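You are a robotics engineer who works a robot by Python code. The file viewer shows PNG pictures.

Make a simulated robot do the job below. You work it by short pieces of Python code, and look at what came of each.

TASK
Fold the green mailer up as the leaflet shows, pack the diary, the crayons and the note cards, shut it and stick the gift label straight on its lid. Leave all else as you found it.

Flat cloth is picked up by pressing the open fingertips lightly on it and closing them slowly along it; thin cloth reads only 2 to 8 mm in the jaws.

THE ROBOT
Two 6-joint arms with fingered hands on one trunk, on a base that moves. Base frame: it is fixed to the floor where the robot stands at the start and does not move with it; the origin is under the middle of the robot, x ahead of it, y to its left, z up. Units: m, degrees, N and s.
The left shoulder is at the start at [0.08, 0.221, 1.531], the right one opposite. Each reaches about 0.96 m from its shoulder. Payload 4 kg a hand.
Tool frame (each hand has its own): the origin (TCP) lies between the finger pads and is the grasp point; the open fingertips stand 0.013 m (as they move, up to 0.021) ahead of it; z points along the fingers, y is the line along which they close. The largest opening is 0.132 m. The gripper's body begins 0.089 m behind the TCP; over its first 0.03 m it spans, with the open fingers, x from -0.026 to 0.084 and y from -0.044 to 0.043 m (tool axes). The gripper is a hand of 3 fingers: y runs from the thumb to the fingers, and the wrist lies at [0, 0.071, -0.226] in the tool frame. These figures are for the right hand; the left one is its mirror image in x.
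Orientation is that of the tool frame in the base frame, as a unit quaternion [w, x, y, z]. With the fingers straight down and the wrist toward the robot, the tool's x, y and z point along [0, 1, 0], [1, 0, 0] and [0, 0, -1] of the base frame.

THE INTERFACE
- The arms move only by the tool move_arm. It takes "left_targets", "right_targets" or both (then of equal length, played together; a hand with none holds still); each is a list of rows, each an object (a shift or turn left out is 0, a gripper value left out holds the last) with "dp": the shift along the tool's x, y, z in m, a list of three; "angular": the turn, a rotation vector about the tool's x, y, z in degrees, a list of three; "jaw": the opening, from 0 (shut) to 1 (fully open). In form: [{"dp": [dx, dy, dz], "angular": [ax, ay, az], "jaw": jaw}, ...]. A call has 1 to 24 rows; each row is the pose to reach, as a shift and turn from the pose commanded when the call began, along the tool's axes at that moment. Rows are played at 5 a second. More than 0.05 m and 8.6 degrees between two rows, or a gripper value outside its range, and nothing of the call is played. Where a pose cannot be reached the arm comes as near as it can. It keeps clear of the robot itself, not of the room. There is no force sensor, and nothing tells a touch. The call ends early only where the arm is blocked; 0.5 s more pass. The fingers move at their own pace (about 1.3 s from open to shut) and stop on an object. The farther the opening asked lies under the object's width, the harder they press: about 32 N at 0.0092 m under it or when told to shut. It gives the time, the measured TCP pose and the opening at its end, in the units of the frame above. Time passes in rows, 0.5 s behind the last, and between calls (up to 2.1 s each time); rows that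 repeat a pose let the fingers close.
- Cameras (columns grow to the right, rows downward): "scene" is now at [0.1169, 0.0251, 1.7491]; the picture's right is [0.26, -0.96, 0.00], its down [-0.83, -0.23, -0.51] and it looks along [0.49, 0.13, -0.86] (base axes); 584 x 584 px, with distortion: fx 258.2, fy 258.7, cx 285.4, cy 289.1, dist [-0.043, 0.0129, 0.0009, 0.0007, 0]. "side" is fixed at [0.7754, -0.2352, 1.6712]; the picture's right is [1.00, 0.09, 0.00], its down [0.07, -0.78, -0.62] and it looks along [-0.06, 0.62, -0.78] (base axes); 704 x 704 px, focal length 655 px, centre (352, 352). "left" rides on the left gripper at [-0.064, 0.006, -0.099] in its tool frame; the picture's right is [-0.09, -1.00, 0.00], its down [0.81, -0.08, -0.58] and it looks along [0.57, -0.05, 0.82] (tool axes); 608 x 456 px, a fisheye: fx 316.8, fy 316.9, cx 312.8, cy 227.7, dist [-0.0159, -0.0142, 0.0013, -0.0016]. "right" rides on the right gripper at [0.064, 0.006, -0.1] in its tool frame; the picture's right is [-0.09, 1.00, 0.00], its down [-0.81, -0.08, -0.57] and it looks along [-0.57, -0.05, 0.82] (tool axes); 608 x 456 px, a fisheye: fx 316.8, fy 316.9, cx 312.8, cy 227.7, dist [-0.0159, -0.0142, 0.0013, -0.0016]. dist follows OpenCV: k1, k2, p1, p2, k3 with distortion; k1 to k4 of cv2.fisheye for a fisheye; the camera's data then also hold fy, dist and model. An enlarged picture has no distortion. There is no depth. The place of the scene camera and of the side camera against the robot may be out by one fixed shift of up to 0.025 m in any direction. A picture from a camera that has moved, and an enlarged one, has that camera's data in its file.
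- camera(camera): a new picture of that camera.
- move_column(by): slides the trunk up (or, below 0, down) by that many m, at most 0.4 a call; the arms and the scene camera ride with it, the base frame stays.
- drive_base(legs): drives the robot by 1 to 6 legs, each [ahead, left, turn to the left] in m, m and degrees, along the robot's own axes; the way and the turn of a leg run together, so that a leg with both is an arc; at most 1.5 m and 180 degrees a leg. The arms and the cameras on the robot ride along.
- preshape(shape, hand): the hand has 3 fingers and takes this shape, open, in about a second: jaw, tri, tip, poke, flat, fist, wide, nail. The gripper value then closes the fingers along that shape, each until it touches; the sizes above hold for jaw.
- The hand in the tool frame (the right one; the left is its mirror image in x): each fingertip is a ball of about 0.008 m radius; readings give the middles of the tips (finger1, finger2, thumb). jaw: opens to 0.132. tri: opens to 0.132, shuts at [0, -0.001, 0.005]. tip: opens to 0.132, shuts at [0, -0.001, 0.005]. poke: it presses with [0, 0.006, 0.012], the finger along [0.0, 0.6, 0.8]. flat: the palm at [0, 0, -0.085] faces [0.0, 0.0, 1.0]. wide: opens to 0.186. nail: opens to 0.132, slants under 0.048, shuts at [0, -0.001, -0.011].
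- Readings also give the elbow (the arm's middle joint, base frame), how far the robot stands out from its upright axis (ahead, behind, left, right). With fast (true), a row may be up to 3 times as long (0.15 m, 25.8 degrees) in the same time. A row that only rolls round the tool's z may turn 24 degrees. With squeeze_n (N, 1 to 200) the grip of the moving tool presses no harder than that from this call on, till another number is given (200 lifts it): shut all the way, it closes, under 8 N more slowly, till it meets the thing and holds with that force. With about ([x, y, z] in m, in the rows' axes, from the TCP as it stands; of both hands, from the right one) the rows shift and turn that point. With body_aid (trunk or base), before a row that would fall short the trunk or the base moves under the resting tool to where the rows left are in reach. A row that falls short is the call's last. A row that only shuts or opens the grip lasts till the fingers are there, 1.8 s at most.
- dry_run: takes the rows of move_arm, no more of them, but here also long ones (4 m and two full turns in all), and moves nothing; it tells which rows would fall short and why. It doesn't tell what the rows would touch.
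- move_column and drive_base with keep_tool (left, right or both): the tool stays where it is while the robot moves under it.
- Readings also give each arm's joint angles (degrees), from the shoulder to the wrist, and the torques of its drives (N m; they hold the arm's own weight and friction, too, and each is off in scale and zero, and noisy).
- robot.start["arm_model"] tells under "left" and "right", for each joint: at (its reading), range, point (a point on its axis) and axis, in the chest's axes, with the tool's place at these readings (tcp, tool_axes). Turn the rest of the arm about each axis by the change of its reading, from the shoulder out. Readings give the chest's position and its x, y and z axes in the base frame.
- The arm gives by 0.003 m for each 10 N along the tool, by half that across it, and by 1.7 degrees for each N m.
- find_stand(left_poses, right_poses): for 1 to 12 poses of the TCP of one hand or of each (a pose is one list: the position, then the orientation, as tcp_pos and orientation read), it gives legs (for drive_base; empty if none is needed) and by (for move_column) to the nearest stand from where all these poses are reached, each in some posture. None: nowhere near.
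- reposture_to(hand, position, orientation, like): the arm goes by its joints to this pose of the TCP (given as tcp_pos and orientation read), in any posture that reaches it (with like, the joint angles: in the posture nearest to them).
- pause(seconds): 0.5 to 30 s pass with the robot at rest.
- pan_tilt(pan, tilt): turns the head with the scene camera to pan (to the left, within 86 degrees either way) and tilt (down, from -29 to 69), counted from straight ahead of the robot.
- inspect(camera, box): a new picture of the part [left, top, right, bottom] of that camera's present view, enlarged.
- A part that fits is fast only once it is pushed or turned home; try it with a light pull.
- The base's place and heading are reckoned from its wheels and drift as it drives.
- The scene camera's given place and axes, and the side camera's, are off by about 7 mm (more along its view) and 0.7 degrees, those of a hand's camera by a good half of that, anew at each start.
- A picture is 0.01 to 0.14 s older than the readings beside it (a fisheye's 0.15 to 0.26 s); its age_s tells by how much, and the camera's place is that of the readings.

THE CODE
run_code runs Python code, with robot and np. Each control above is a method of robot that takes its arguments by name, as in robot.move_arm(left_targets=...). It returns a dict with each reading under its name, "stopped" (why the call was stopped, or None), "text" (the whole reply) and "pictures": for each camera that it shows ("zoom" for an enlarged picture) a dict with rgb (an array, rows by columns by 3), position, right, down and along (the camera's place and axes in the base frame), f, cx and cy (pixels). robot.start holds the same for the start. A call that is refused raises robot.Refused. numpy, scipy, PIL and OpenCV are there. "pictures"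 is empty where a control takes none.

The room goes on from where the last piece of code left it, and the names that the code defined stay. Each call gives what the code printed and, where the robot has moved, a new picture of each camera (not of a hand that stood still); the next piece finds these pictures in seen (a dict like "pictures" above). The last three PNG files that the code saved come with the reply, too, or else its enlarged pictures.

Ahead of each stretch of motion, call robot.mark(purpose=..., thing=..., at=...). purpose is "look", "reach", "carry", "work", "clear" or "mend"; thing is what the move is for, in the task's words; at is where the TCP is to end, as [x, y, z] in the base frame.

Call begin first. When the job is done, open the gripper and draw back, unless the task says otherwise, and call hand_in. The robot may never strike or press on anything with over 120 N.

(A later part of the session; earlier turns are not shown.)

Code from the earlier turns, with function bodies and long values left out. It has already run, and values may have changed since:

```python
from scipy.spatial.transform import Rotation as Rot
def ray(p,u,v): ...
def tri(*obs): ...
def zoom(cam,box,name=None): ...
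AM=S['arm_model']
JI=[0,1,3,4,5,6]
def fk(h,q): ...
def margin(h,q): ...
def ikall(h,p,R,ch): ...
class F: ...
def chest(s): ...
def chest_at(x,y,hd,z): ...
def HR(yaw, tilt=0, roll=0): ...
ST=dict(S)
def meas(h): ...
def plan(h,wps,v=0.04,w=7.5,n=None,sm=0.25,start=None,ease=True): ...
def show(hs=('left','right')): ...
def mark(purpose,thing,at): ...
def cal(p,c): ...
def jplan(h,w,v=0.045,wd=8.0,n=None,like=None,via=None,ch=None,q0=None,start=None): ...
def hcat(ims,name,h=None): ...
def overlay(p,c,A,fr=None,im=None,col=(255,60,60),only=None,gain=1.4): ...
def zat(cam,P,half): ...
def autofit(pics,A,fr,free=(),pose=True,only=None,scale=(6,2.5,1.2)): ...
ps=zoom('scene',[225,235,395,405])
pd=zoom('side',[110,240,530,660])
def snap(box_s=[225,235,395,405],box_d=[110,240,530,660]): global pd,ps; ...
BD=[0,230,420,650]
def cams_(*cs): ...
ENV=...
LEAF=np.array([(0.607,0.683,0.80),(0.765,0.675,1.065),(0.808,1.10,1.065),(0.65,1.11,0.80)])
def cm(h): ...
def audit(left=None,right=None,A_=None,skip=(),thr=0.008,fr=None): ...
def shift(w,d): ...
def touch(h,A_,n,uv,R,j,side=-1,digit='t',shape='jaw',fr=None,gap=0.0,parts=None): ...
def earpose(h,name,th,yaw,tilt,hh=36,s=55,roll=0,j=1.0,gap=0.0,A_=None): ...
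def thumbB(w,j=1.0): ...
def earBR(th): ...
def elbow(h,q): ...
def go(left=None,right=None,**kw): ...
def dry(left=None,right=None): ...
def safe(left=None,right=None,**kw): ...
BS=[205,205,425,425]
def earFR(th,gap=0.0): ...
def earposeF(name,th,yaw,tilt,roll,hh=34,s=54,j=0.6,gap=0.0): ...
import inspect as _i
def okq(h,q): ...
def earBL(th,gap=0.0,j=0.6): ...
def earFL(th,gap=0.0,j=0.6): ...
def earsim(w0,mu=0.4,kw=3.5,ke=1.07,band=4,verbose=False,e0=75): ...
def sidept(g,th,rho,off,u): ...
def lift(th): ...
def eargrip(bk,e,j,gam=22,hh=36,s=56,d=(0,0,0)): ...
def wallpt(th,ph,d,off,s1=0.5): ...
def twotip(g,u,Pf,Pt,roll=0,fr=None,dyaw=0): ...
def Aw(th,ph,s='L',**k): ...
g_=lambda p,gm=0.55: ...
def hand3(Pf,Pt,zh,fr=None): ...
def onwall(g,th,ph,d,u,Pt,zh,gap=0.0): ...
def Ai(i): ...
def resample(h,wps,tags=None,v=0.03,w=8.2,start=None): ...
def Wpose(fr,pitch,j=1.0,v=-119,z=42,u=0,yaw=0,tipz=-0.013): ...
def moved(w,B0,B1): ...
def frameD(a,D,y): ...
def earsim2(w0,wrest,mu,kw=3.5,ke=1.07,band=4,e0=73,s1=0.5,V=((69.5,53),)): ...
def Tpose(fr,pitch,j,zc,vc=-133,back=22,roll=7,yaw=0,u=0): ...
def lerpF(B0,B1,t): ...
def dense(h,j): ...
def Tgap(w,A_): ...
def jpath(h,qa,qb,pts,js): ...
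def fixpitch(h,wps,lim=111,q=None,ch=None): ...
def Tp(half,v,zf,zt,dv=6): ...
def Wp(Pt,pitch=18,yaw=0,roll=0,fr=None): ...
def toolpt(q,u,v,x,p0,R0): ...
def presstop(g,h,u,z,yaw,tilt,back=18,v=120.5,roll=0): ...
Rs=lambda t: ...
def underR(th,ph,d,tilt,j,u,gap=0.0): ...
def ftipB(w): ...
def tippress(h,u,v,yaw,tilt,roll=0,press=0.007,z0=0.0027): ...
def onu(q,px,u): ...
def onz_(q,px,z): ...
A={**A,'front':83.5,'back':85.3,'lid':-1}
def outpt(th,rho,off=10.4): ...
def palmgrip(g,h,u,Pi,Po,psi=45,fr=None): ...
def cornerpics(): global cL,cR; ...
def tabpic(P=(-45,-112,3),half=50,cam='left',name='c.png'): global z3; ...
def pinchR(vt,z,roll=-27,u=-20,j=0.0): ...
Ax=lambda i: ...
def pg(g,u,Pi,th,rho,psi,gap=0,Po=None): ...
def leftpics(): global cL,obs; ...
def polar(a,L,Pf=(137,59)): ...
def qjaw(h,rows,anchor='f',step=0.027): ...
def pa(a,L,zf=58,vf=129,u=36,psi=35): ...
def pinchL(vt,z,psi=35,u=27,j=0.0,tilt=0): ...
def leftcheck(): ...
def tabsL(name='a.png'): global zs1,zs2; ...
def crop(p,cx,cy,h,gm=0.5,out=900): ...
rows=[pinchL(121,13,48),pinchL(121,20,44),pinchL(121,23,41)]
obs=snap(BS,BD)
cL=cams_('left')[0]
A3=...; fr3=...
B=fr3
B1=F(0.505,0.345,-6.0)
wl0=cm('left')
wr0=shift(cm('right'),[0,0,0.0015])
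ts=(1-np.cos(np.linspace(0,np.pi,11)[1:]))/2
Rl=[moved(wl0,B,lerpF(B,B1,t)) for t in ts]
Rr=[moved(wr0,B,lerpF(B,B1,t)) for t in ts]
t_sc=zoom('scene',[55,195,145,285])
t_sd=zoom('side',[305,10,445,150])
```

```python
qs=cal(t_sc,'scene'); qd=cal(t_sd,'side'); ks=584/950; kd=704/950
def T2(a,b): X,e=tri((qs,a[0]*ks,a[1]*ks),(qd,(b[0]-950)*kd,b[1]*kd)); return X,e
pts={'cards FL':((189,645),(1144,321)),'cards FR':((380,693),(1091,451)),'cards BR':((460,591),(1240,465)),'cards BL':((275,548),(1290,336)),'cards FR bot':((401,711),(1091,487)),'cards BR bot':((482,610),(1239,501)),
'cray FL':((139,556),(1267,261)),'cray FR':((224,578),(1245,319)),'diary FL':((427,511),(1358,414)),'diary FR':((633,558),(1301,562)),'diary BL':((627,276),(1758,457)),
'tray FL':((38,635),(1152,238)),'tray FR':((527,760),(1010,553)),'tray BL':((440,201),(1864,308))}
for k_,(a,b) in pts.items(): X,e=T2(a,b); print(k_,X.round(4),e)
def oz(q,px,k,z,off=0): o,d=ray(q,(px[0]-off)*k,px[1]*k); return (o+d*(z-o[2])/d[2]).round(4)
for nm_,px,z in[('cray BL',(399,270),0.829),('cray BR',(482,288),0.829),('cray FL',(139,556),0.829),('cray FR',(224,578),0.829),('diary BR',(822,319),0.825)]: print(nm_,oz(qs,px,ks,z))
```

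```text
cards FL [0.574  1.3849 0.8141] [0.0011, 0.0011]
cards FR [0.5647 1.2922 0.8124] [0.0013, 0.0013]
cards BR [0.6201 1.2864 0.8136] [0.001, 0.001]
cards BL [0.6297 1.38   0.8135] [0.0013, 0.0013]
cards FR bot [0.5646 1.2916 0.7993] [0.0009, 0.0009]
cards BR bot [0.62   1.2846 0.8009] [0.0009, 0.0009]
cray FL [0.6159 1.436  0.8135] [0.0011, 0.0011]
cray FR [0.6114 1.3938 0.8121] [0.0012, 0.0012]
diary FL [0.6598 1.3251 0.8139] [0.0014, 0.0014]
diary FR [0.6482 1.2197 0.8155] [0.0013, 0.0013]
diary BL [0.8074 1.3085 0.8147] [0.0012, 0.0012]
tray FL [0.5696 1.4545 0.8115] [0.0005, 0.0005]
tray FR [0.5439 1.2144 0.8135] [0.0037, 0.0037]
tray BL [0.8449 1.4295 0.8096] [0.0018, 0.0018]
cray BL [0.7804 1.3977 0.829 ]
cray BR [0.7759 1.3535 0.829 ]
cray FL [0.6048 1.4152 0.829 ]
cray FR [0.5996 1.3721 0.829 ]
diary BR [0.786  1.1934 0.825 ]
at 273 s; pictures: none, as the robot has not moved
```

```python
B1=F(0.510,0.415,-6.0)
ts=(1-np.cos(np.linspace(0,np.pi,12)[1:]))/2
Rl=[moved(wl0,B,lerpF(B,B1,t)) for t in ts]; Rr=[moved(wr0,B,lerpF(B,B1,t)) for t in ts]
import io,contextlib
def quiet(left=None,right=None,keep=('parcel','leaf','other','table','disp','shelf','tray','wall'),**kw):
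    s=io.StringIO()
    with contextlib.redirect_stdout(s): ok=safe(left,right,**kw)
    for l in s.getvalue().splitlines():
        if 'near (mm' in l: d=eval(l.split('row):',1)[1]); print('  near',{k:v for k,v in d.items() if any(x in k.split('/')[1] for x in keep)})
        else: print(l)
    return ok
print(ENV)
if quiet(Rl,Rr,A_=A,fr=B1):
    mark('carry','green mailer',Rl[-1][0])
    r=go(Rl,Rr); B=B1
    BS=[170,190,390,410]; BD=[60,170,480,590]
    obs=snap(BS,BD); cL=cams_('left')[0]
    fr3,A3=autofit(obs+[cL],A,B,free=('front','back','lid','wingR','wingL'),pose=True,only=('base','front','back','lid','wing','tuck'),scale=(5,3,1.2))
    B=fr3; A.update({k:A3[k] for k in('front','back','lid','wingR','wingL')}); show()
    hcat([overlay(ps,'scene',A),overlay(pd,'side',A)],'a.png',h=900)
```

```text
{'parcel': ((0.53, 0.8, 0.855), (0.08, 0.125, 0.055), -3), 'disp': ((0.872, 0.042, 0.838), (0.062, 0.066, 0.039), 5.5), 'label': ((0.835, 0.038, 0.876), (0.058, 0.04, 0.002), 5.5), 'shelf': ((0.98, 1.0, 1.325), (0.17, 0.9, 0.02), -6), 'parcel2': ((0.97, 0.69, 0.86), (0.08, 0.125, 0.06), -20)}
left 11 rows; min margin 40 err 0.0 min elbow 71.0 max step 2.0 end [ 15.   1.  77.  56. -65.  40.]
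right 11 rows; min margin 7 err 0.0 min elbow 67.0 max step 3.0 end [-39.  13.  67. -47. -88. -40.]
  near {'l:ftip/table': (7, 0), 'r:ftip/table': (5, 0)}
left B [-38.4 253.7  25.7] err(mm,B) [-1.2  1.  -0.7] ang 0.26 open 0.0152 q [ 15.   1.  76.  57. -65.  39.] tq [ 4.4 10.5  9.9  0.5  0.6 -0.2]
   tips B [[-33.0, 270.9, 30.0], [-56.2, 274.9, 13.9], [-33.4, 246.0, 23.5]]
right B [31.6 17.4 22.3] err(mm,B) [-0.7  1.3 -0.2] ang 0.35 open 0.0107 q [-39.  13.  67. -46. -87. -40.] tq [ 0.6 11.8  7.1 -1.3 -0.5 -0.1]
   tips B [[19.4, 19.9, 14.8], [37.1, 29.5, 25.5], [39.2, 7.9, 19.9]]
fit [0.516  0.4165 0.8012] -6.19 {'front': np.float64(83.3), 'back': np.float64(90.9), 'lid': np.float64(-5.9), 'wingR': np.float64(7.9), 'wingL': np.float64(-5.0)} inl 0.39
left B [ 19.3 118.4  25.7] err(mm,B) [-0.6  1.4 -0.7] ang 0.26 open 0.0152 q [ 15.   1.  76.  57. -65.  39.] tq [ 4.4 10.5  9.9  0.5  0.6 -0.2]
   tips B [[32.0, 131.2, 30.0], [13.2, 145.4, 13.9], [20.3, 109.3, 23.5]]
right B [ -26.4 -123.7   22.3] err(mm,B) [-0.   1.5 -0.2] ang 0.35 open 0.0107 q [-39.  13.  67. -46. -87. -40.] tq [ 0.6 11.8  7.1 -1.3 -0.5 -0.1]
   tips B [[-36.1, -116.0, 14.8], [-16.0, -115.5, 25.5], [-24.0, -135.8, 19.9]]
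at 275 s; pictures: scene, right, left, side, a.png
```

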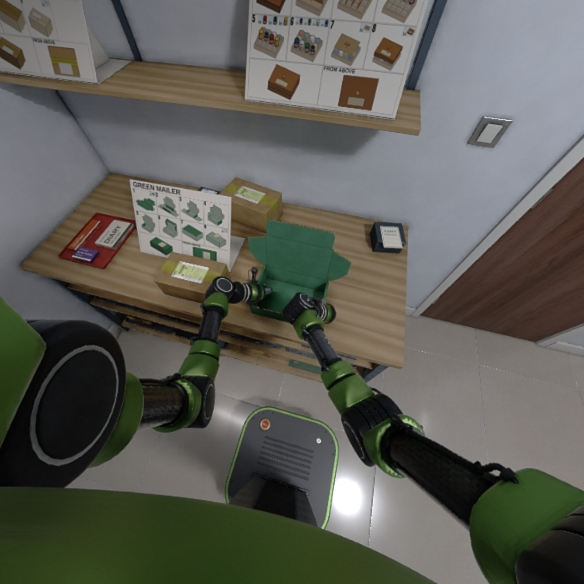

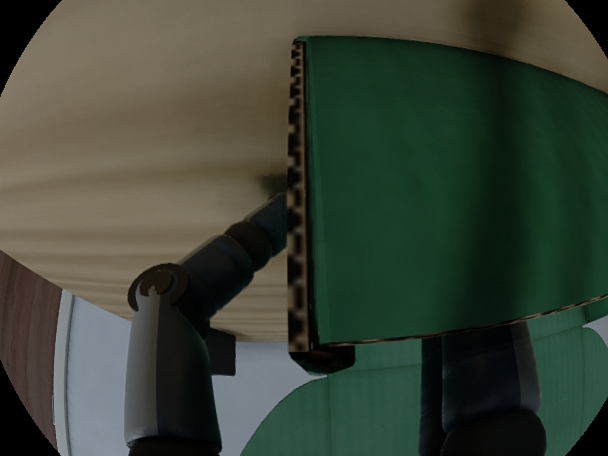

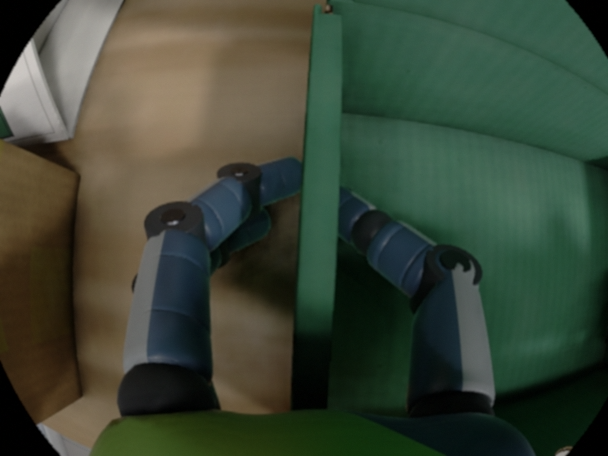

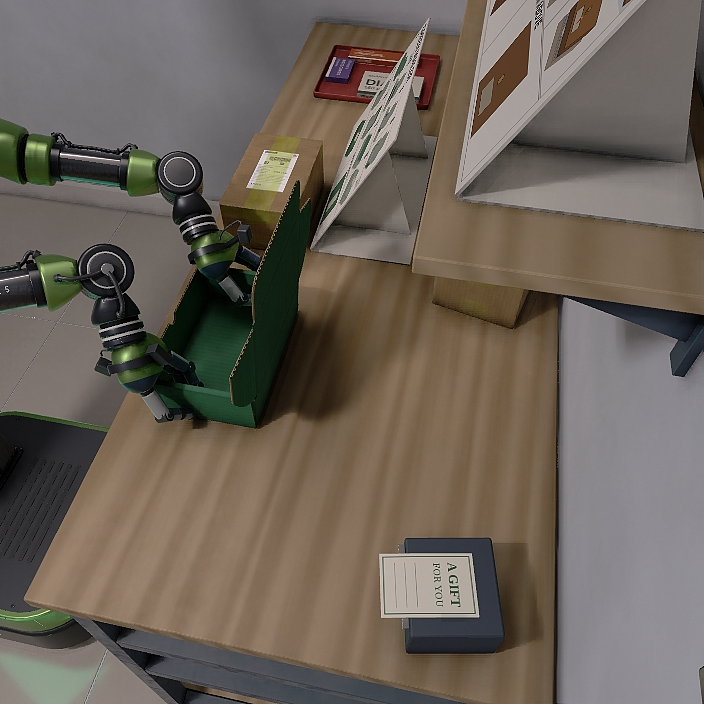

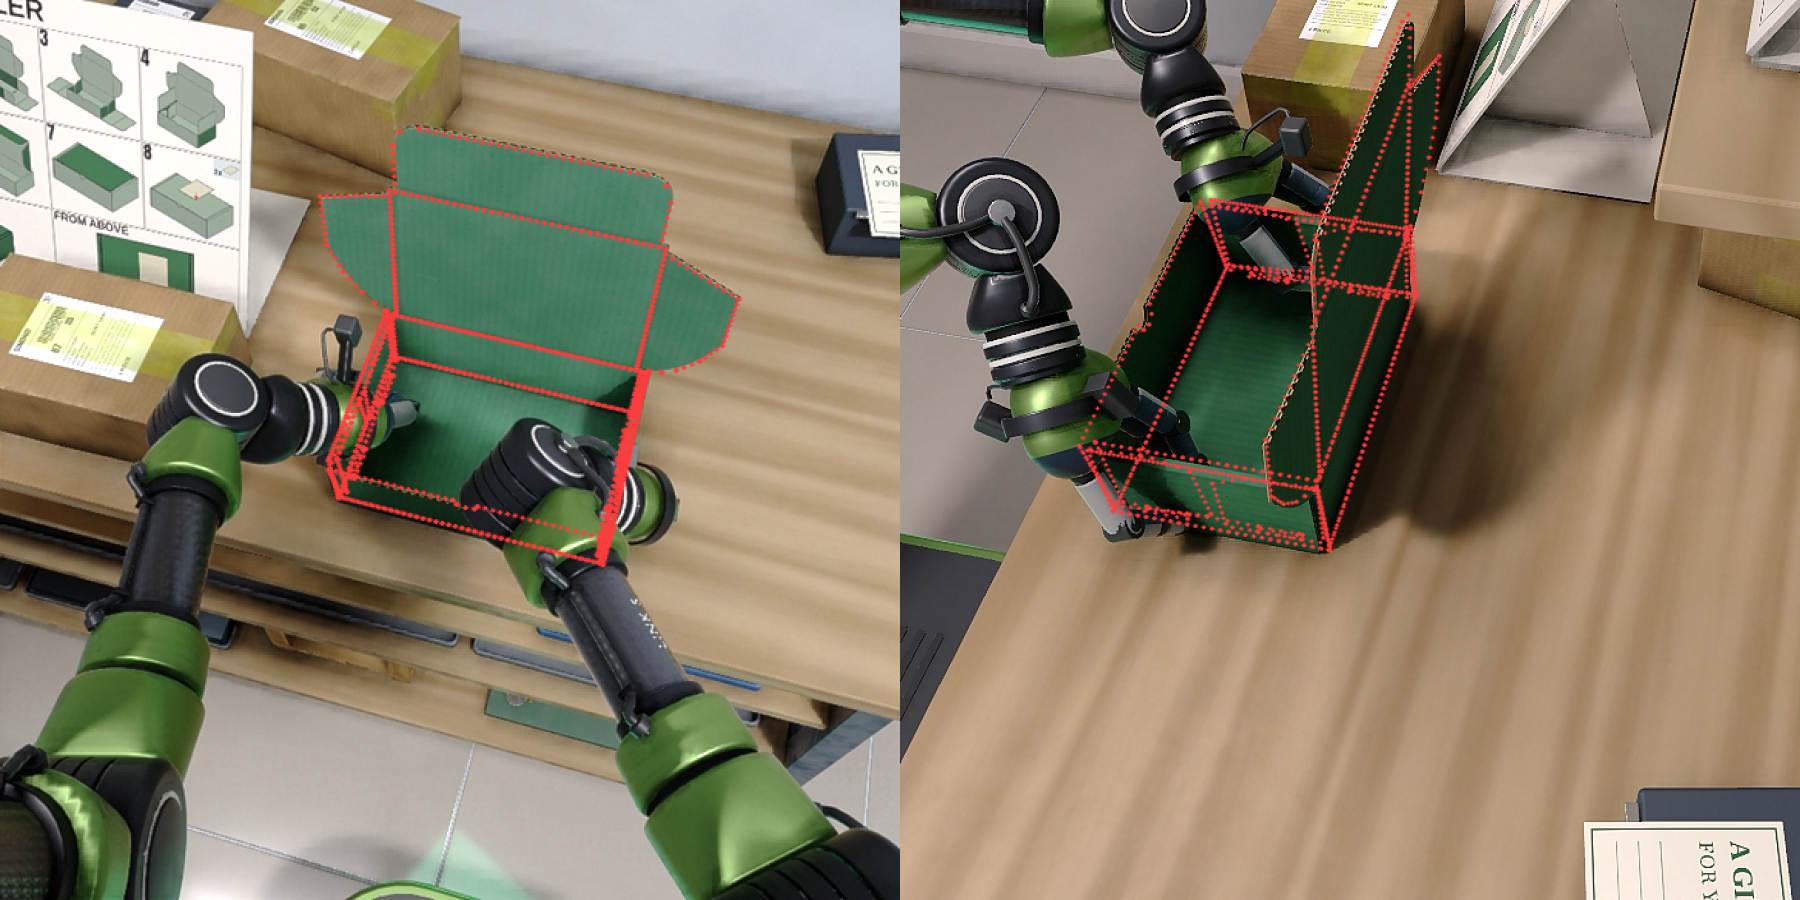

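```python
A.update(front=87,back=87,lid=-2,wingR=3,wingL=-2)
cR=cams_('right')[0]
fr3,A3=autofit(obs+[cL,cR],A,B1,free=(),pose=True,only=('base','front','back','lid','wing','tuck'),scale=(4,2,1.2)); B=fr3
wl=cm('left'); wr=cm('right')
mark('clear','green mailer: side walls',wl[0])
r=go([[wl[0],wl[1],0.2],[wl[0],wl[1],0.34]],[[wr[0],wr[1],0.2],[wr[0],wr[1],0.34]],squeeze_n=200)
zs=zat('scene',B.P([-0.02,0.118,0.03]),24); zl=zat('left',B.P([0.08,0.122,0.077]),40)
hcat([g_(zs,0.5),g_(zl,0.6)],'a.png',h=800)
z5=zat('right',B.P(np.array([-82,-122,77])/1000),50); z6=zat('left',B.P(np.array([40,-118,10])/1000),40); hcat([g_(z5,0.4),g_(z6,0.5)],'c.png',h=700)
```

```text
fit [0.5109 0.4149 0.8012] -6.01 {} inl 0.32
left B [ 24.9 120.6  25.7] err(mm,B) [-0.3  1.7 -0.7] ang 0.25 open 0.0445 q [ 15.   1.  76.  57. -65.  39.] tq [ 2.1  8.9  9.3  0.8 -0.  -0. ]
   tips B [[38.1, 150.7, 29.3], [20.2, 151.7, 13.0], [26.8, 89.3, 22.7]]
right B [ -22.3 -122.2   22.3] err(mm,B) [-0.5  1.  -0.2] ang 0.31 open 0.0448 q [-39.  13.  67. -46. -87. -40.] tq [-0.5 13.3  8.  -0.9 -0.   0. ]
   tips B [[-33.0, -93.7, 12.3], [-12.1, -92.4, 22.9], [-18.2, -152.3, 18.6]]
at 277 s; pictures: scene, right, left, side, a.png, c.png
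```

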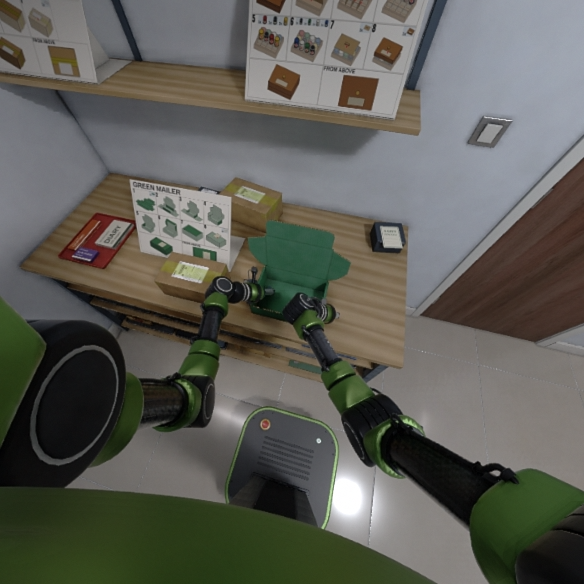

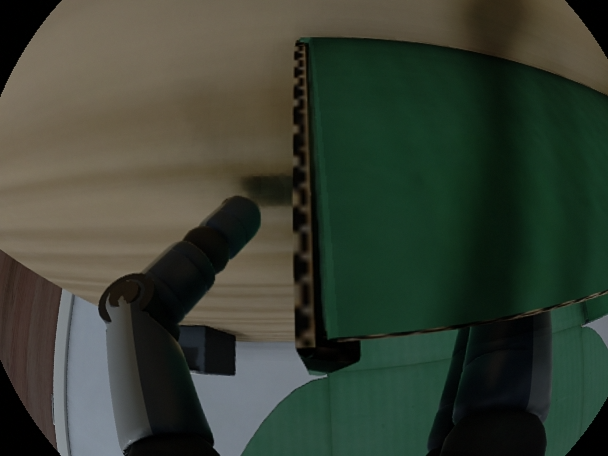

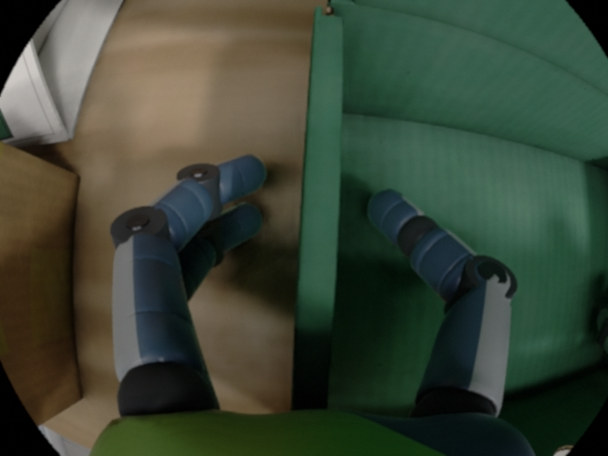

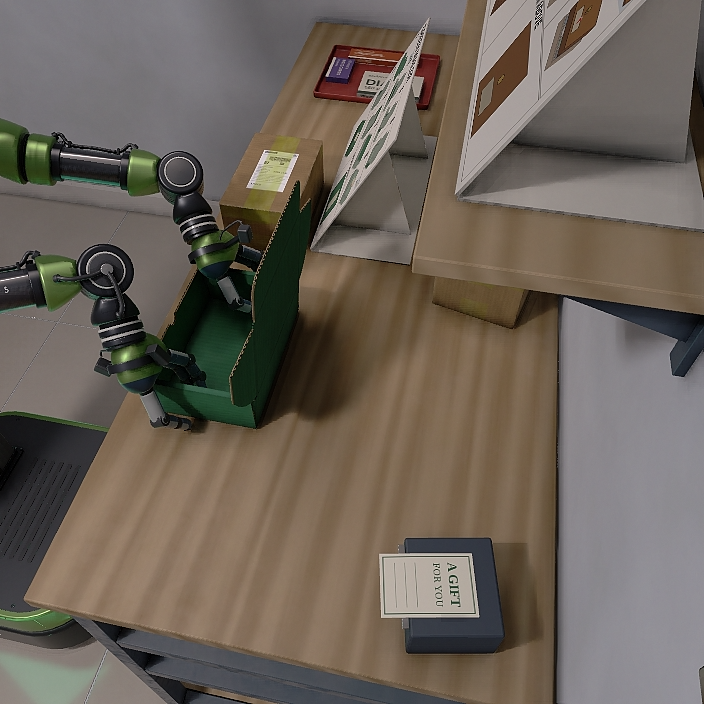

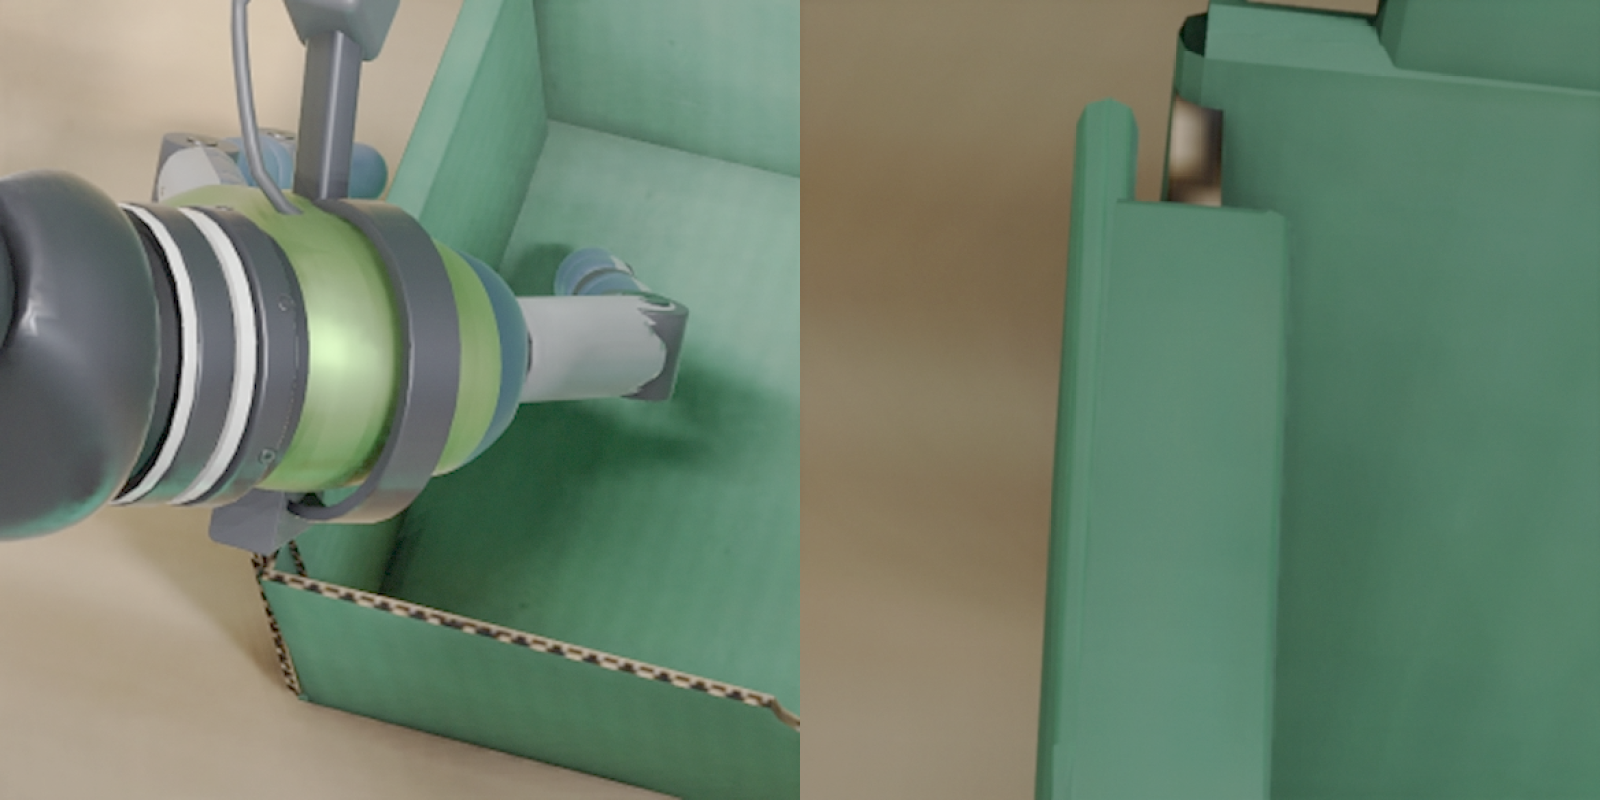

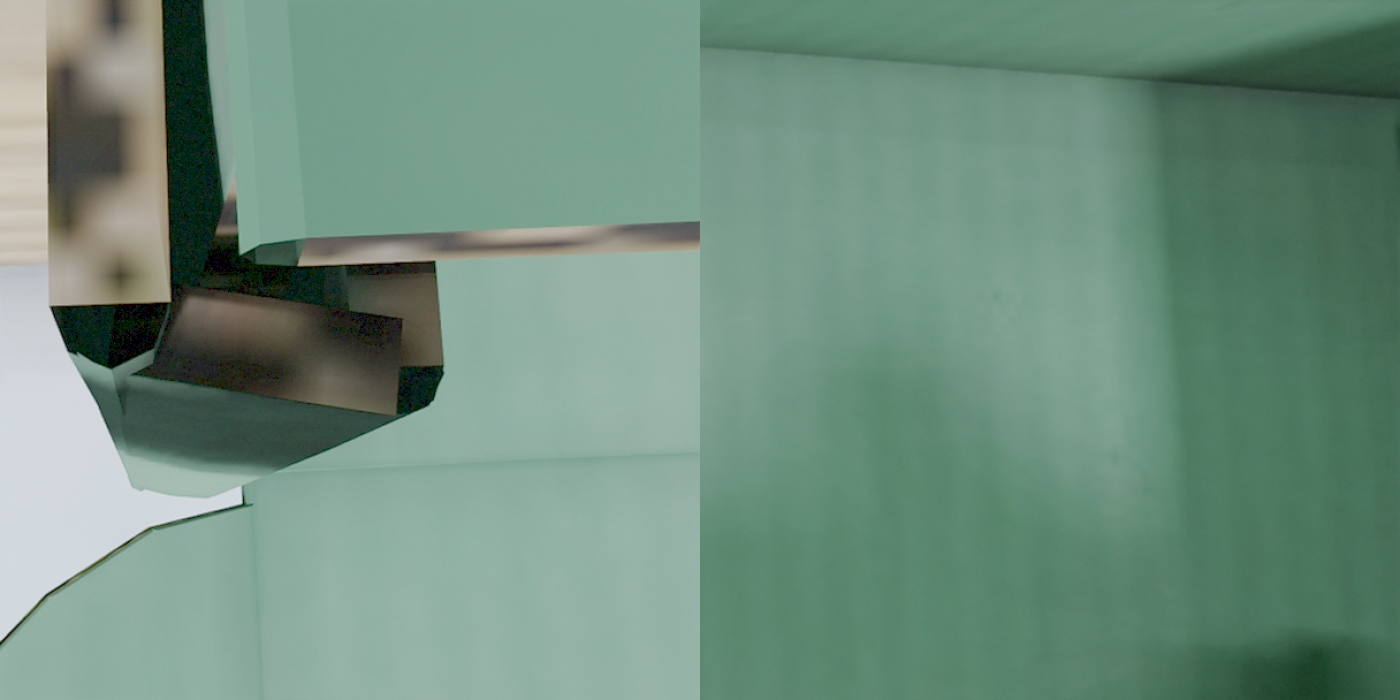

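```python
p,R,pts,ax=fk('left',np.array(ST['left_joint angles'])); print(pts.round(3), np.linalg.norm(np.diff(pts,axis=0),axis=1).round(3))
print(AM['left']['range']); print(JI)
print(LEAF)
print({k:robot.start[k] for k in robot.start if 'tcp' in k or 'angles' in k or 'orient' in k})
```

```text
[[ 0.075  0.218  0.104]
 [ 0.075  0.218  0.001]
 [ 0.122  0.231 -0.373]
 [ 0.218  0.256 -0.433]
 [ 0.437  0.314 -0.482]
 [ 0.472  0.269 -0.523]] [0.104 0.377 0.116 0.233 0.07 ]
[[-107.0, 107.0], [-66.0, 124.0], [0.0, 0.0], [2.0, 147.0], [-164.0, 164.0], [-115.0, 115.0], [-172.0, 172.0]]
[0, 1, 3, 4, 5, 6]
[[0.607 0.683 0.8  ]
 [0.765 0.675 1.065]
 [0.808 1.1   1.065]
 [0.65  1.11  0.8  ]]
{'left_tcp_pos': [0.381, 0.6791, 0.9713], 'left_orientation': [0.0, 0.707, 0.707, -0.001], 'left_joint angles': [51.2, 34.8, 0.0, 54.1, -32.8, -112.8, -57.6], 'right_tcp_pos': [0.6367, -0.0645, 0.9861], 'right_orientation': [0.0, 0.707, 0.707, -0.003], 'right_joint angles': [-13.9, 51.5, 0.0, 25.6, 9.9, -115.8, 15.0]}
at 277 s; pictures: none, as the robot has not moved
```

```python
ZI=0.815
picks={'diary':([0.7245,1.257,ZI],[-6]),'cray':([0.698,1.398,ZI],[-96,84]),'cards':([0.594,1.329,ZI],[-6,174])}
places={'diary':(B.P([0.0,0.0,0.012]),[-96]),'cray':(B.P([0.0,0,0.026]),[174,-6]),'cards':(B.P([0,0.05,0.026]),[-96,84])}
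def best(h,p,R,ch):
    s=[q for q in ikall(h,p,R,ch)]
    s=[q for q in s if margin(h,q)>0]
    return max(s,key=lambda q:margin(h,q)) if s else None
for yb in(0.72,0.80,0.88):
  for hd_ in(-6,):
    for zc in(1.25,1.33,1.40):
        xb=0.325+0.106*yb-0.325; ch=chest_at(xb,yb,hd_,zc); s=''
        for k_ in picks:
            for y_ in picks[k_][1]:
                q=best('left',np.array(picks[k_][0]),HR(y_),ch); s+=f" {k_}{y_}:"+('--' if q is None else f"{int(margin('left',q))}/{int(q[3])}")
        s+=' |'
        for k_ in places:
            for y_ in places[k_][1]:
                q=best('left',places[k_][0],HR(y_),ch); s+=f" {k_}{y_}:"+('--' if q is None else f"{int(margin('left',q))}/{int(q[3])}/{elbow('left',q)[0]:.2f},{elbow('left',q)[1]:.2f}")
        print(yb,zc,s)
```

```text
0.72 1.25  diary-6:3/8 cray-96:40/52 cray84:-- cards-6:-- cards174:25/88 | diary-96:-- cray174:26/78/0.21,0.02 cray-6:-- cards-96:-- cards84:27/90/0.22,0.08
0.72 1.33  diary-6:-- cray-96:34/36 cray84:-- cards-6:-- cards174:35/78 | diary-96:-- cray174:36/68/0.20,0.03 cray-6:6/27/0.30,-0.02 cards-96:-- cards84:37/81/0.21,0.09
0.72 1.4  diary-6:-- cray-96:-- cray84:-- cards-6:12/26 cards174:44/67 | diary-96:-- cray174:46/56/0.20,0.02 cray-6:-- cards-96:9/22/0.27,-0.03 cards84:43/71/0.21,0.10
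0.8 1.25  diary-6:-- cray-96:32/71 cray84:1/21 cards-6:-- cards174:23/102 | diary-96:-- cray174:33/55/0.22,-0.04 cray-6:-- cards-96:-- cards84:30/75/0.24,0.03
0.8 1.33  diary-6:-- cray-96:43/60 cray84:-- cards-6:-- cards174:34/93 | diary-96:-- cray174:39/41/0.22,-0.04 cray-6:-- cards-96:-- cards84:35/65/0.23,0.04
0.8 1.4  diary-6:-- cray-96:43/45 cray84:-- cards-6:-- cards174:43/83 | diary-96:-- cray174:-- cray-6:-- cards-96:-- cards84:42/52/0.23,0.04
0.88 1.25  diary-6:-- cray-96:25/84 cray84:-- cards-6:-- cards174:23/113 | diary-96:-- cray174:-- cray-6:-- cards-96:-- cards84:30/53/0.25,-0.03
0.88 1.33  diary-6:-- cray-96:35/74 cray84:0/44 cards-6:-- cards174:32/104 | diary-96:-- cray174:-- cray-6:-- cards-96:-- cards84:37/39/0.26,-0.03
0.88 1.4  diary-6:2/29 cray-96:44/62 cray84:-- cards-6:-- cards174:37/95 | diary-96:-- cray174:-- cray-6:-- cards-96:-- cards84:--
at 277 s; pictures: none, as the robot has not moved
```

```python
c0,C0=chest(ST)
wr=cm('right'); r1=[wr[0]+B.R@np.array([-0.012,0,0.05]),wr[1],None]; r2=[wr[0]+B.R@np.array([-0.03,-0.012,0.10]),wr[1],None]
Rpark=[c0+C0@np.array([0.38,-0.50,-0.36]),C0@HR(45,0,-20),0.34]
print([(q[JI].round(),okq('right',q)) for q in ikall('right',Rpark[0],Rpark[1],(c0,C0)) if margin('right',q)>0])
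Rr=plan('right',[r1,r2,[wr[0]+B.R@np.array([-0.07,-0.10,0.16]),Rot.from_matrix([wr[1],Rpark[1]]).mean([0.75,0.25]).as_matrix(),None],Rpark],v=0.046,w=8)
def palmR(z,psi,u=42,j=0.34): return pinchL(-122,z,psi,u,j)
wl=cm('left')
Lw=[pinchL(121,60,41,22,0.34),pinchL(112,106,41,20,0.34),pinchL(0,114,41,28,0.34),pinchL(-112,106,41,38,0.34),palmR(65,42),palmR(27,43)]
Rl=plan('left',Lw,v=0.034,n=17)
print(len(Rr),len(Rl))
print(audit(Rl,Rr,A_=A))
```

```text
[]
16 17
left 17 rows; min margin 44 err 0.0 min elbow 73.0 max step 6.0 end [-22.   5.  73.  46. -34.  67.]
right 16 rows; min margin -2 err 0.0 min elbow 71.0 max step 11.0 end [  30.    7.  129.  -51. -117. -100.]
  near (mm,row): {'l:palm/front': (4, 0), 'l:palm/earFL': (5, 0), 'l:palm/sideL': (3, 0), 'l:palm/innerL': (3, 0), 'r:fing/front': (8, 0), 'l:palm/earFR': (2, 16), 'l:palm/sideR': (0, 16), 'l:palm/innerR': (-1, 16), 'l:ftip/base': (8, 16)}
  LIMIT right
False
at 277 s; pictures: none, as the robot has not moved
```

```python
def qpose(h,q,j=None,ch=None):
    c,C=ch or chest(ST); p,R,_,_=fk(h,np.array(q,float)); return [c+C@p,C@R,j]
for q in([25,-5,0,105,-30,-75,-55],[-25,-5,0,105,-30,-75,-55],[35,-5,0,110,-35,-80,-50],[45,0,0,110,-35,-80,-50]):
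    p,R,pts,_=fk('right',np.array(q,float)); print(q,p.round(2),'z',R[:,2].round(2),'y',R[:,1].round(2),'elbow',pts[2].round(2),okq('right',np.array(q,float)))
```

```text
[25, -5, 0, 105, -30, -75, -55] [ 0.51 -0.46 -0.54] z [ 0.68 -0.17 -0.71] y [0.56 0.74 0.37] elbow [ 0.08 -0.22 -0.38] True
[-25, -5, 0, 105, -30, -75, -55] [ 0.54 -0.05 -0.54] z [ 0.57  0.41 -0.71] y [-0.21  0.91  0.36] elbow [ 0.08 -0.22 -0.38] True
[35, -5, 0, 110, -35, -80, -50] [ 0.44 -0.55 -0.5 ] z [ 0.61 -0.41 -0.67] y [0.75 0.56 0.34] elbow [ 0.08 -0.23 -0.38] True
[45, 0, 0, 110, -35, -80, -50] [ 0.41 -0.64 -0.46] z [ 0.57 -0.55 -0.61] y [0.82 0.44 0.37] elbow [ 0.1  -0.25 -0.37] True
at 277 s; pictures: none, as the robot has not moved
```

```python
qpk=[30,0,0,115,-35,-58,-48]
Rpark=qpose('right',qpk,0.34); print(fk('right',np.array(qpk,float))[0].round(2))
Rj=jplan('right',Rpark,like=qpk,start=[r2[0],r2[1],0.34],v=0.046,wd=8)
Rr=plan('right',[r1,r2]+Rj,v=0.046,w=8,sm=0.5)
Rl=plan('left',Lw,v=0.034,n=max(17,len(Rr)))
print(len(Rr),len(Rl))
if quiet(Rl,Rr,A_=A,keep=('parcel','leaf','other','table','disp','shelf','lid','wing','tuck','back','front')):
    mark('reach','green mailer: right wall top',Rl[-1][0])
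    r=go(Rl,Rr)
    def rightcheck():
        p,R=meas('left'); Rb=B.R.T@R; print('psi',np.degrees(np.arctan2(Rb[0,2],-Rb[2,2])).round(2),'palm',(B.inv(p+R@np.array([0,0,-0.113]))*1000).round(1))
        zs=zat('side',B.P([0,-0.118,0.05]),75); zl=zat('left',B.P([0.08,-0.122,0.077]),40)
        hcat([g_(zs,0.5),g_(zl,0.6)],'a.png',h=800)
    rightcheck()
```

```text
[ 0.57 -0.54 -0.34]
17 17
left 17 rows; min margin 44 err 0.0 min elbow 73.0 max step 6.0 end [-22.   5.  73.  46. -34.  67.]
right 17 rows; min margin 14 err 0.0 min elbow 72.0 max step 11.0 end [ 30.  -0. 115. -35. -58. -48.]
  near {'l:palm/front': (4, 0)}
left B [  38.5 -122.1   29.3] err(mm,B) [-0.4 -0.1 -1. ] ang 0.15 open 0.0448 q [-22.   5.  72.  47. -34.  66.] tq [ 1.9 10.2  9.2  0.4  0.3  0. ]
   tips B [[51.1, -91.8, 33.5], [33.4, -92.0, 17.8], [41.0, -153.4, 26.3]]
right B [  12.4 -659.4  337.7] err(mm,B) [-0.6  4.1  2.5] ang 0.35 open 0.0451 q [ 29.  -0. 116. -35. -58. -48.] tq [-0.9  9.3  9.4 -0.7  0.8  0.2]
   tips B [[28.2, -631.7, 335.8], [29.8, -641.6, 356.9], [3.6, -686.3, 326.0]]
psi 43.0 palm [ -38.6 -122.   111.9]
at 282 s; pictures: scene, right, left, side, a.png
```

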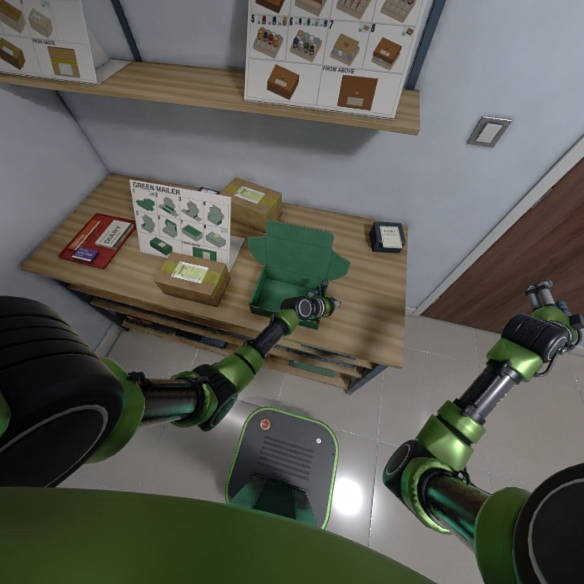

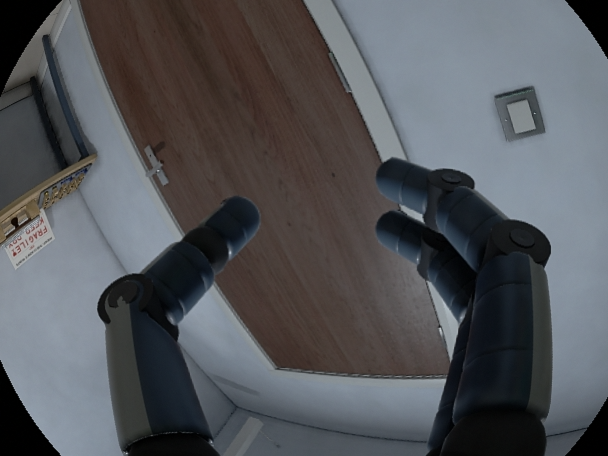

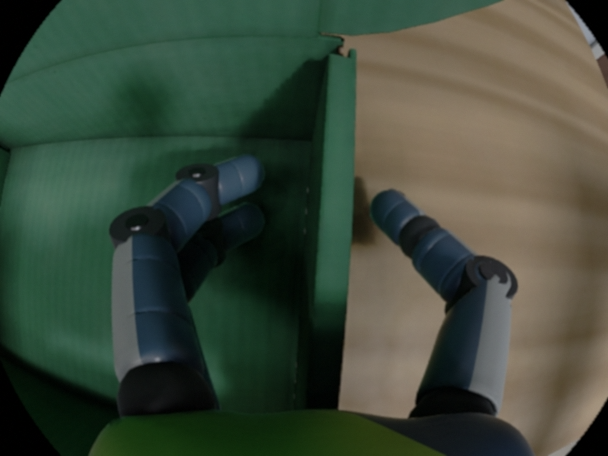

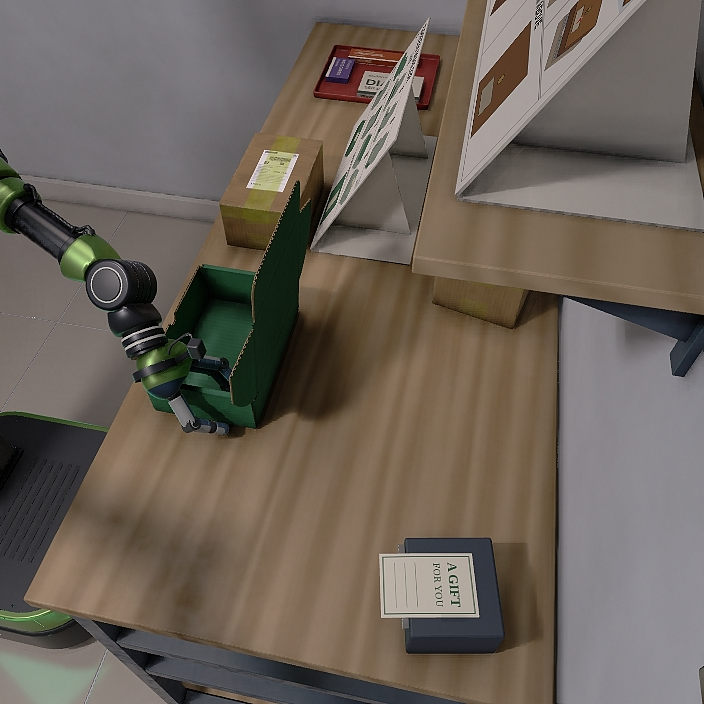

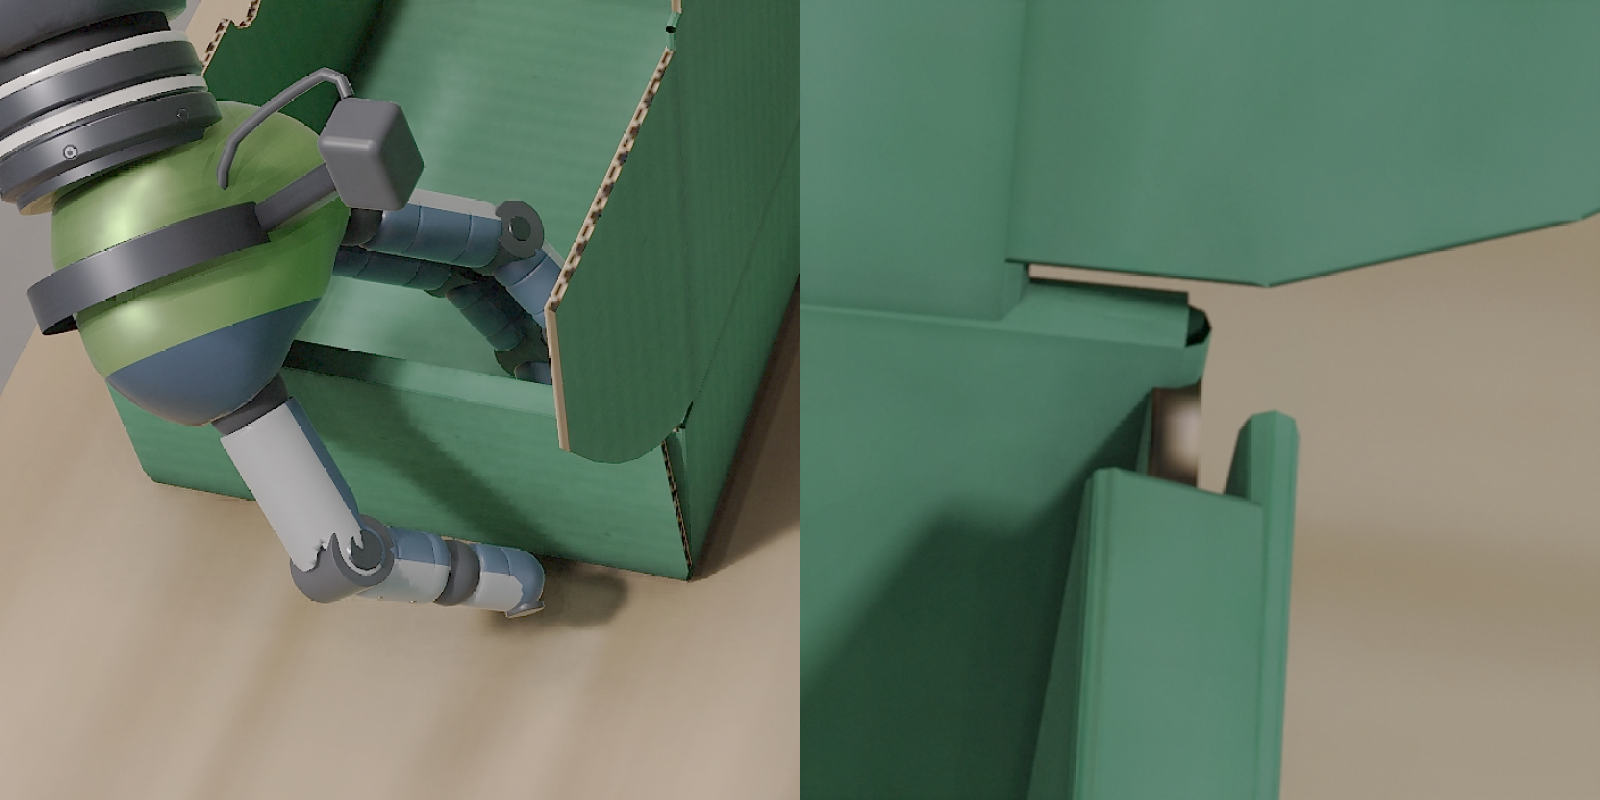

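```python
rows=[palmR(26,47),palmR(24,49.8),palmR(19,52),palmR(14,54.2)]
if dry(left=rows):
    mark('work','green mailer: right wall top',rows[-1][0])
    r=go(left=rows); rightcheck()
```

```text
left B [  43.3 -124.6   33.8] err(mm,B) [ 4.9 -2.6 17.2] ang 2.17 open 0.0448 q [-23.   4.  68.  63. -26.  43.] tq [  2.8  -5.4 -13.5  -0.7  -0.8   0.5]
   tips B [[55.9, -94.7, 40.1], [41.1, -94.4, 21.5], [45.3, -156.0, 31.3]]
psi 52.96 palm [ -46.9 -121.8  101.8]
at 283 s; pictures: scene, right, left, side, a.png
```

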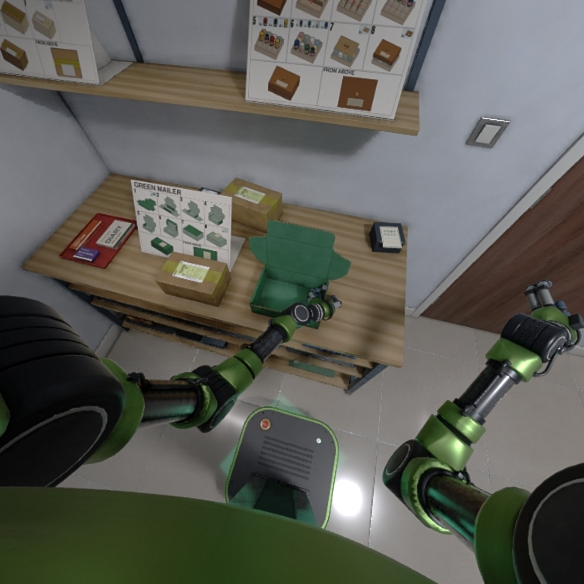

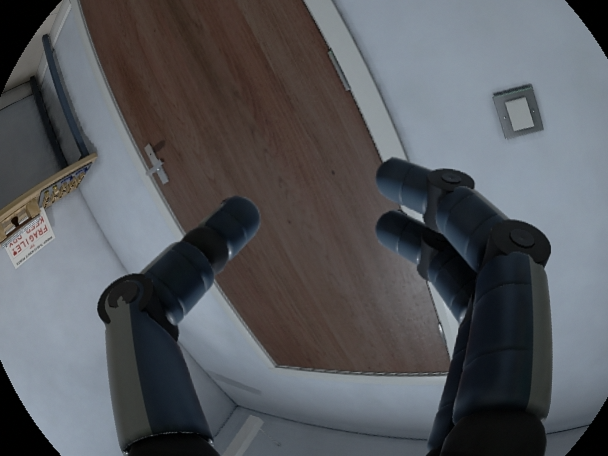

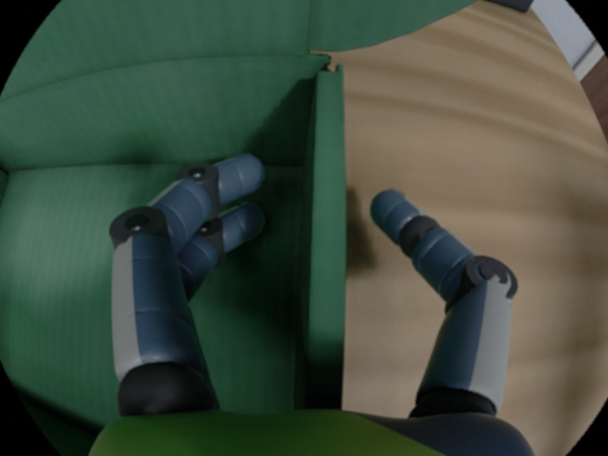

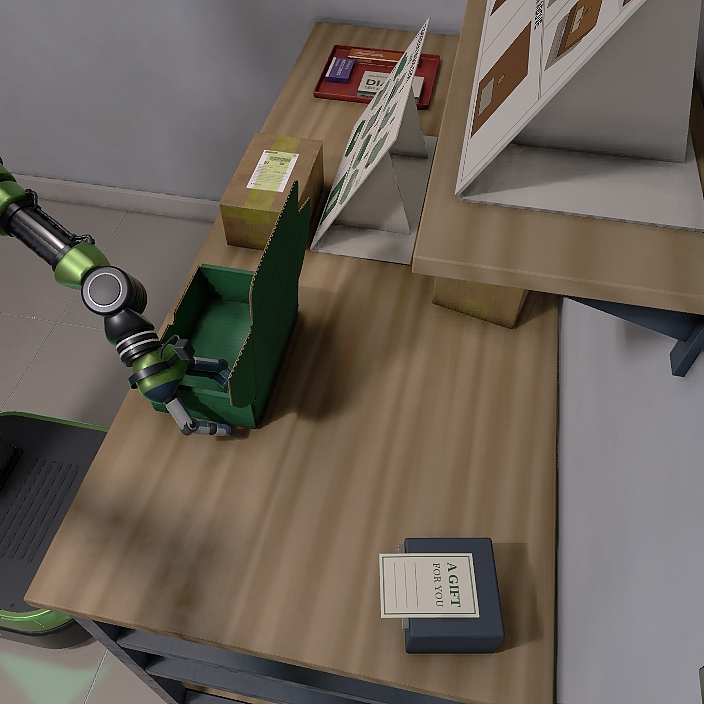

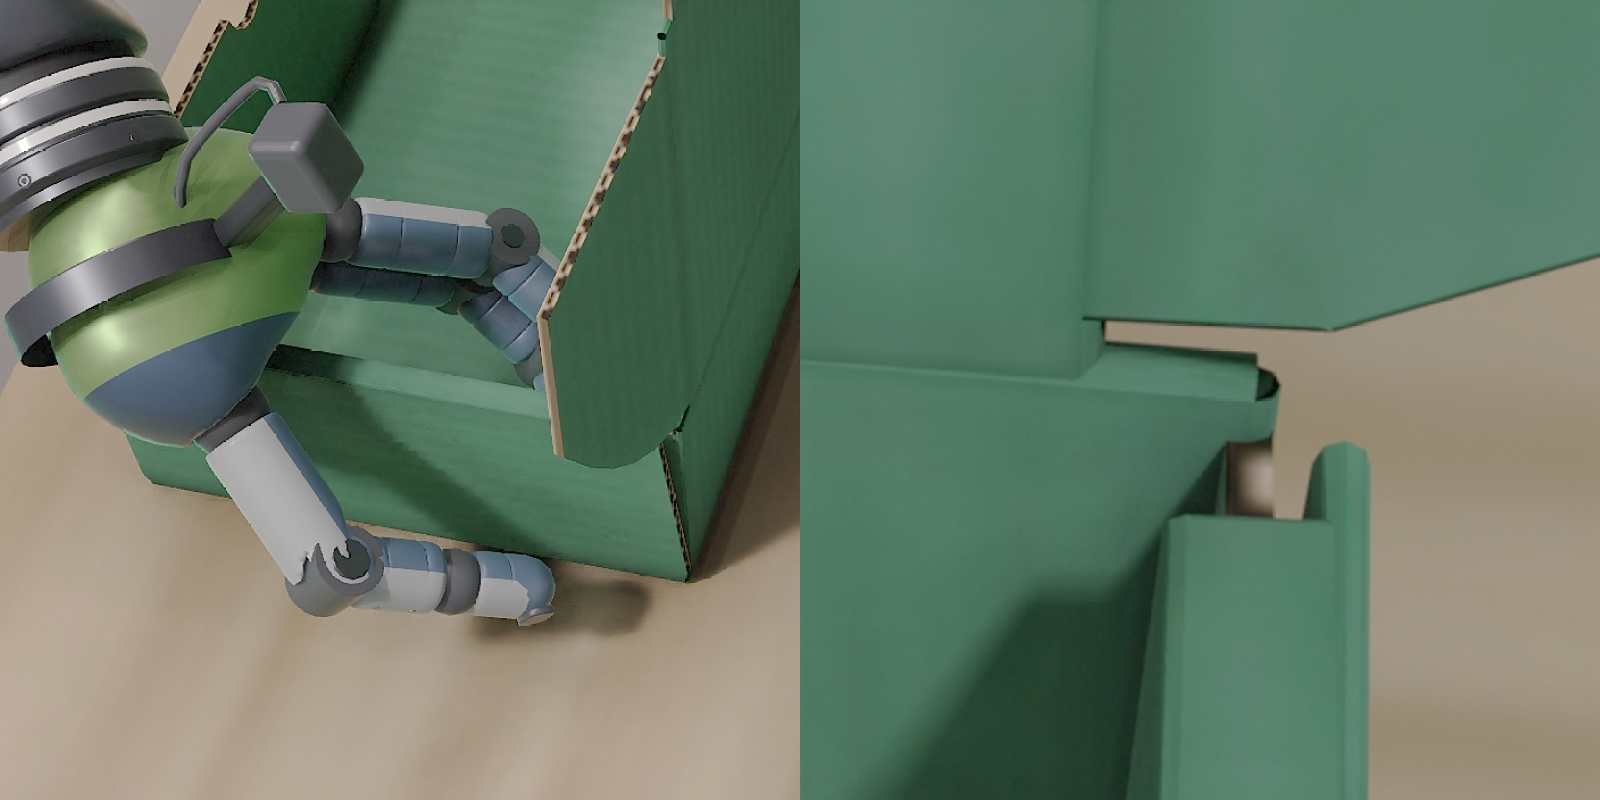

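```python
A.update(topR=90,innerR=90)
for yb,zc in[(0.76,1.33),(0.78,1.33),(0.80,1.33),(0.78,1.37)]:
    xb=0.325+0.106*yb-0.332; ch=chest_at(xb,yb,-6,zc); s=''
    for nm_,p,y_ in[('diary',[0.7245,1.257,0.80],174),('cray',[0.698,1.398,0.815],-96),('cards',[0.594,1.329,0.815],-96),('Bdiary',B.P([-0.012,0,0.0]),84),('Bcray',B.P([0.013,0,0.028]),174),('Bcards',B.P([-0.039,0,0.028]),84)]:
        s+=' '+nm_
        for dz in(0,0.12):
            q=best('left',np.array(p)+[0,0,dz],HR(y_),ch); s+=' '+('--' if q is None else f"{int(margin('left',q))}/{int(q[3])}")
        if yb==0.78 and zc==1.33: print(nm_,best('left',np.array(p),HR(y_),ch)[JI].round())
    print(yb,zc,s)
```

```text
0.76 1.33  diary 33/68 25/83 cray 46/48 33/65 cards 36/86 20/98 Bdiary 37/60 28/75 Bcray 41/53 26/68 Bcards 31/70 24/82
diary [ 36.  26.  72.  24. -67. 141.]
cray [  39.   39.   54.  -32.  -68. -124.]
cards [  39.   17.   89.  -30.  -80. -131.]
Bdiary [-51.  37.  54.  27. -62. 135.]
Bcray [ -59.   45.   46.  -35.  -71. -116.]
Bcards [-53.  34.  65.  25. -67. 140.]
0.78 1.33  diary 31/72 23/86 cray 46/53 30/69 cards 35/89 19/101 Bdiary 37/54 28/71 Bcray 43/46 28/62 Bcards 31/65 24/78
0.8 1.33  diary 28/75 21/89 cray 44/58 28/73 cards 33/92 17/104 Bdiary 37/47 28/65 Bcray 34/36 30/56 Bcards 31/59 24/73
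0.78 1.37  diary 34/65 25/82 cray 42/44 35/65 cards 40/83 24/98 Bdiary 41/45 31/66 Bcray 33/35 33/58 Bcards 34/58 26/74
at 283 s; pictures: none, as the robot has not moved
```

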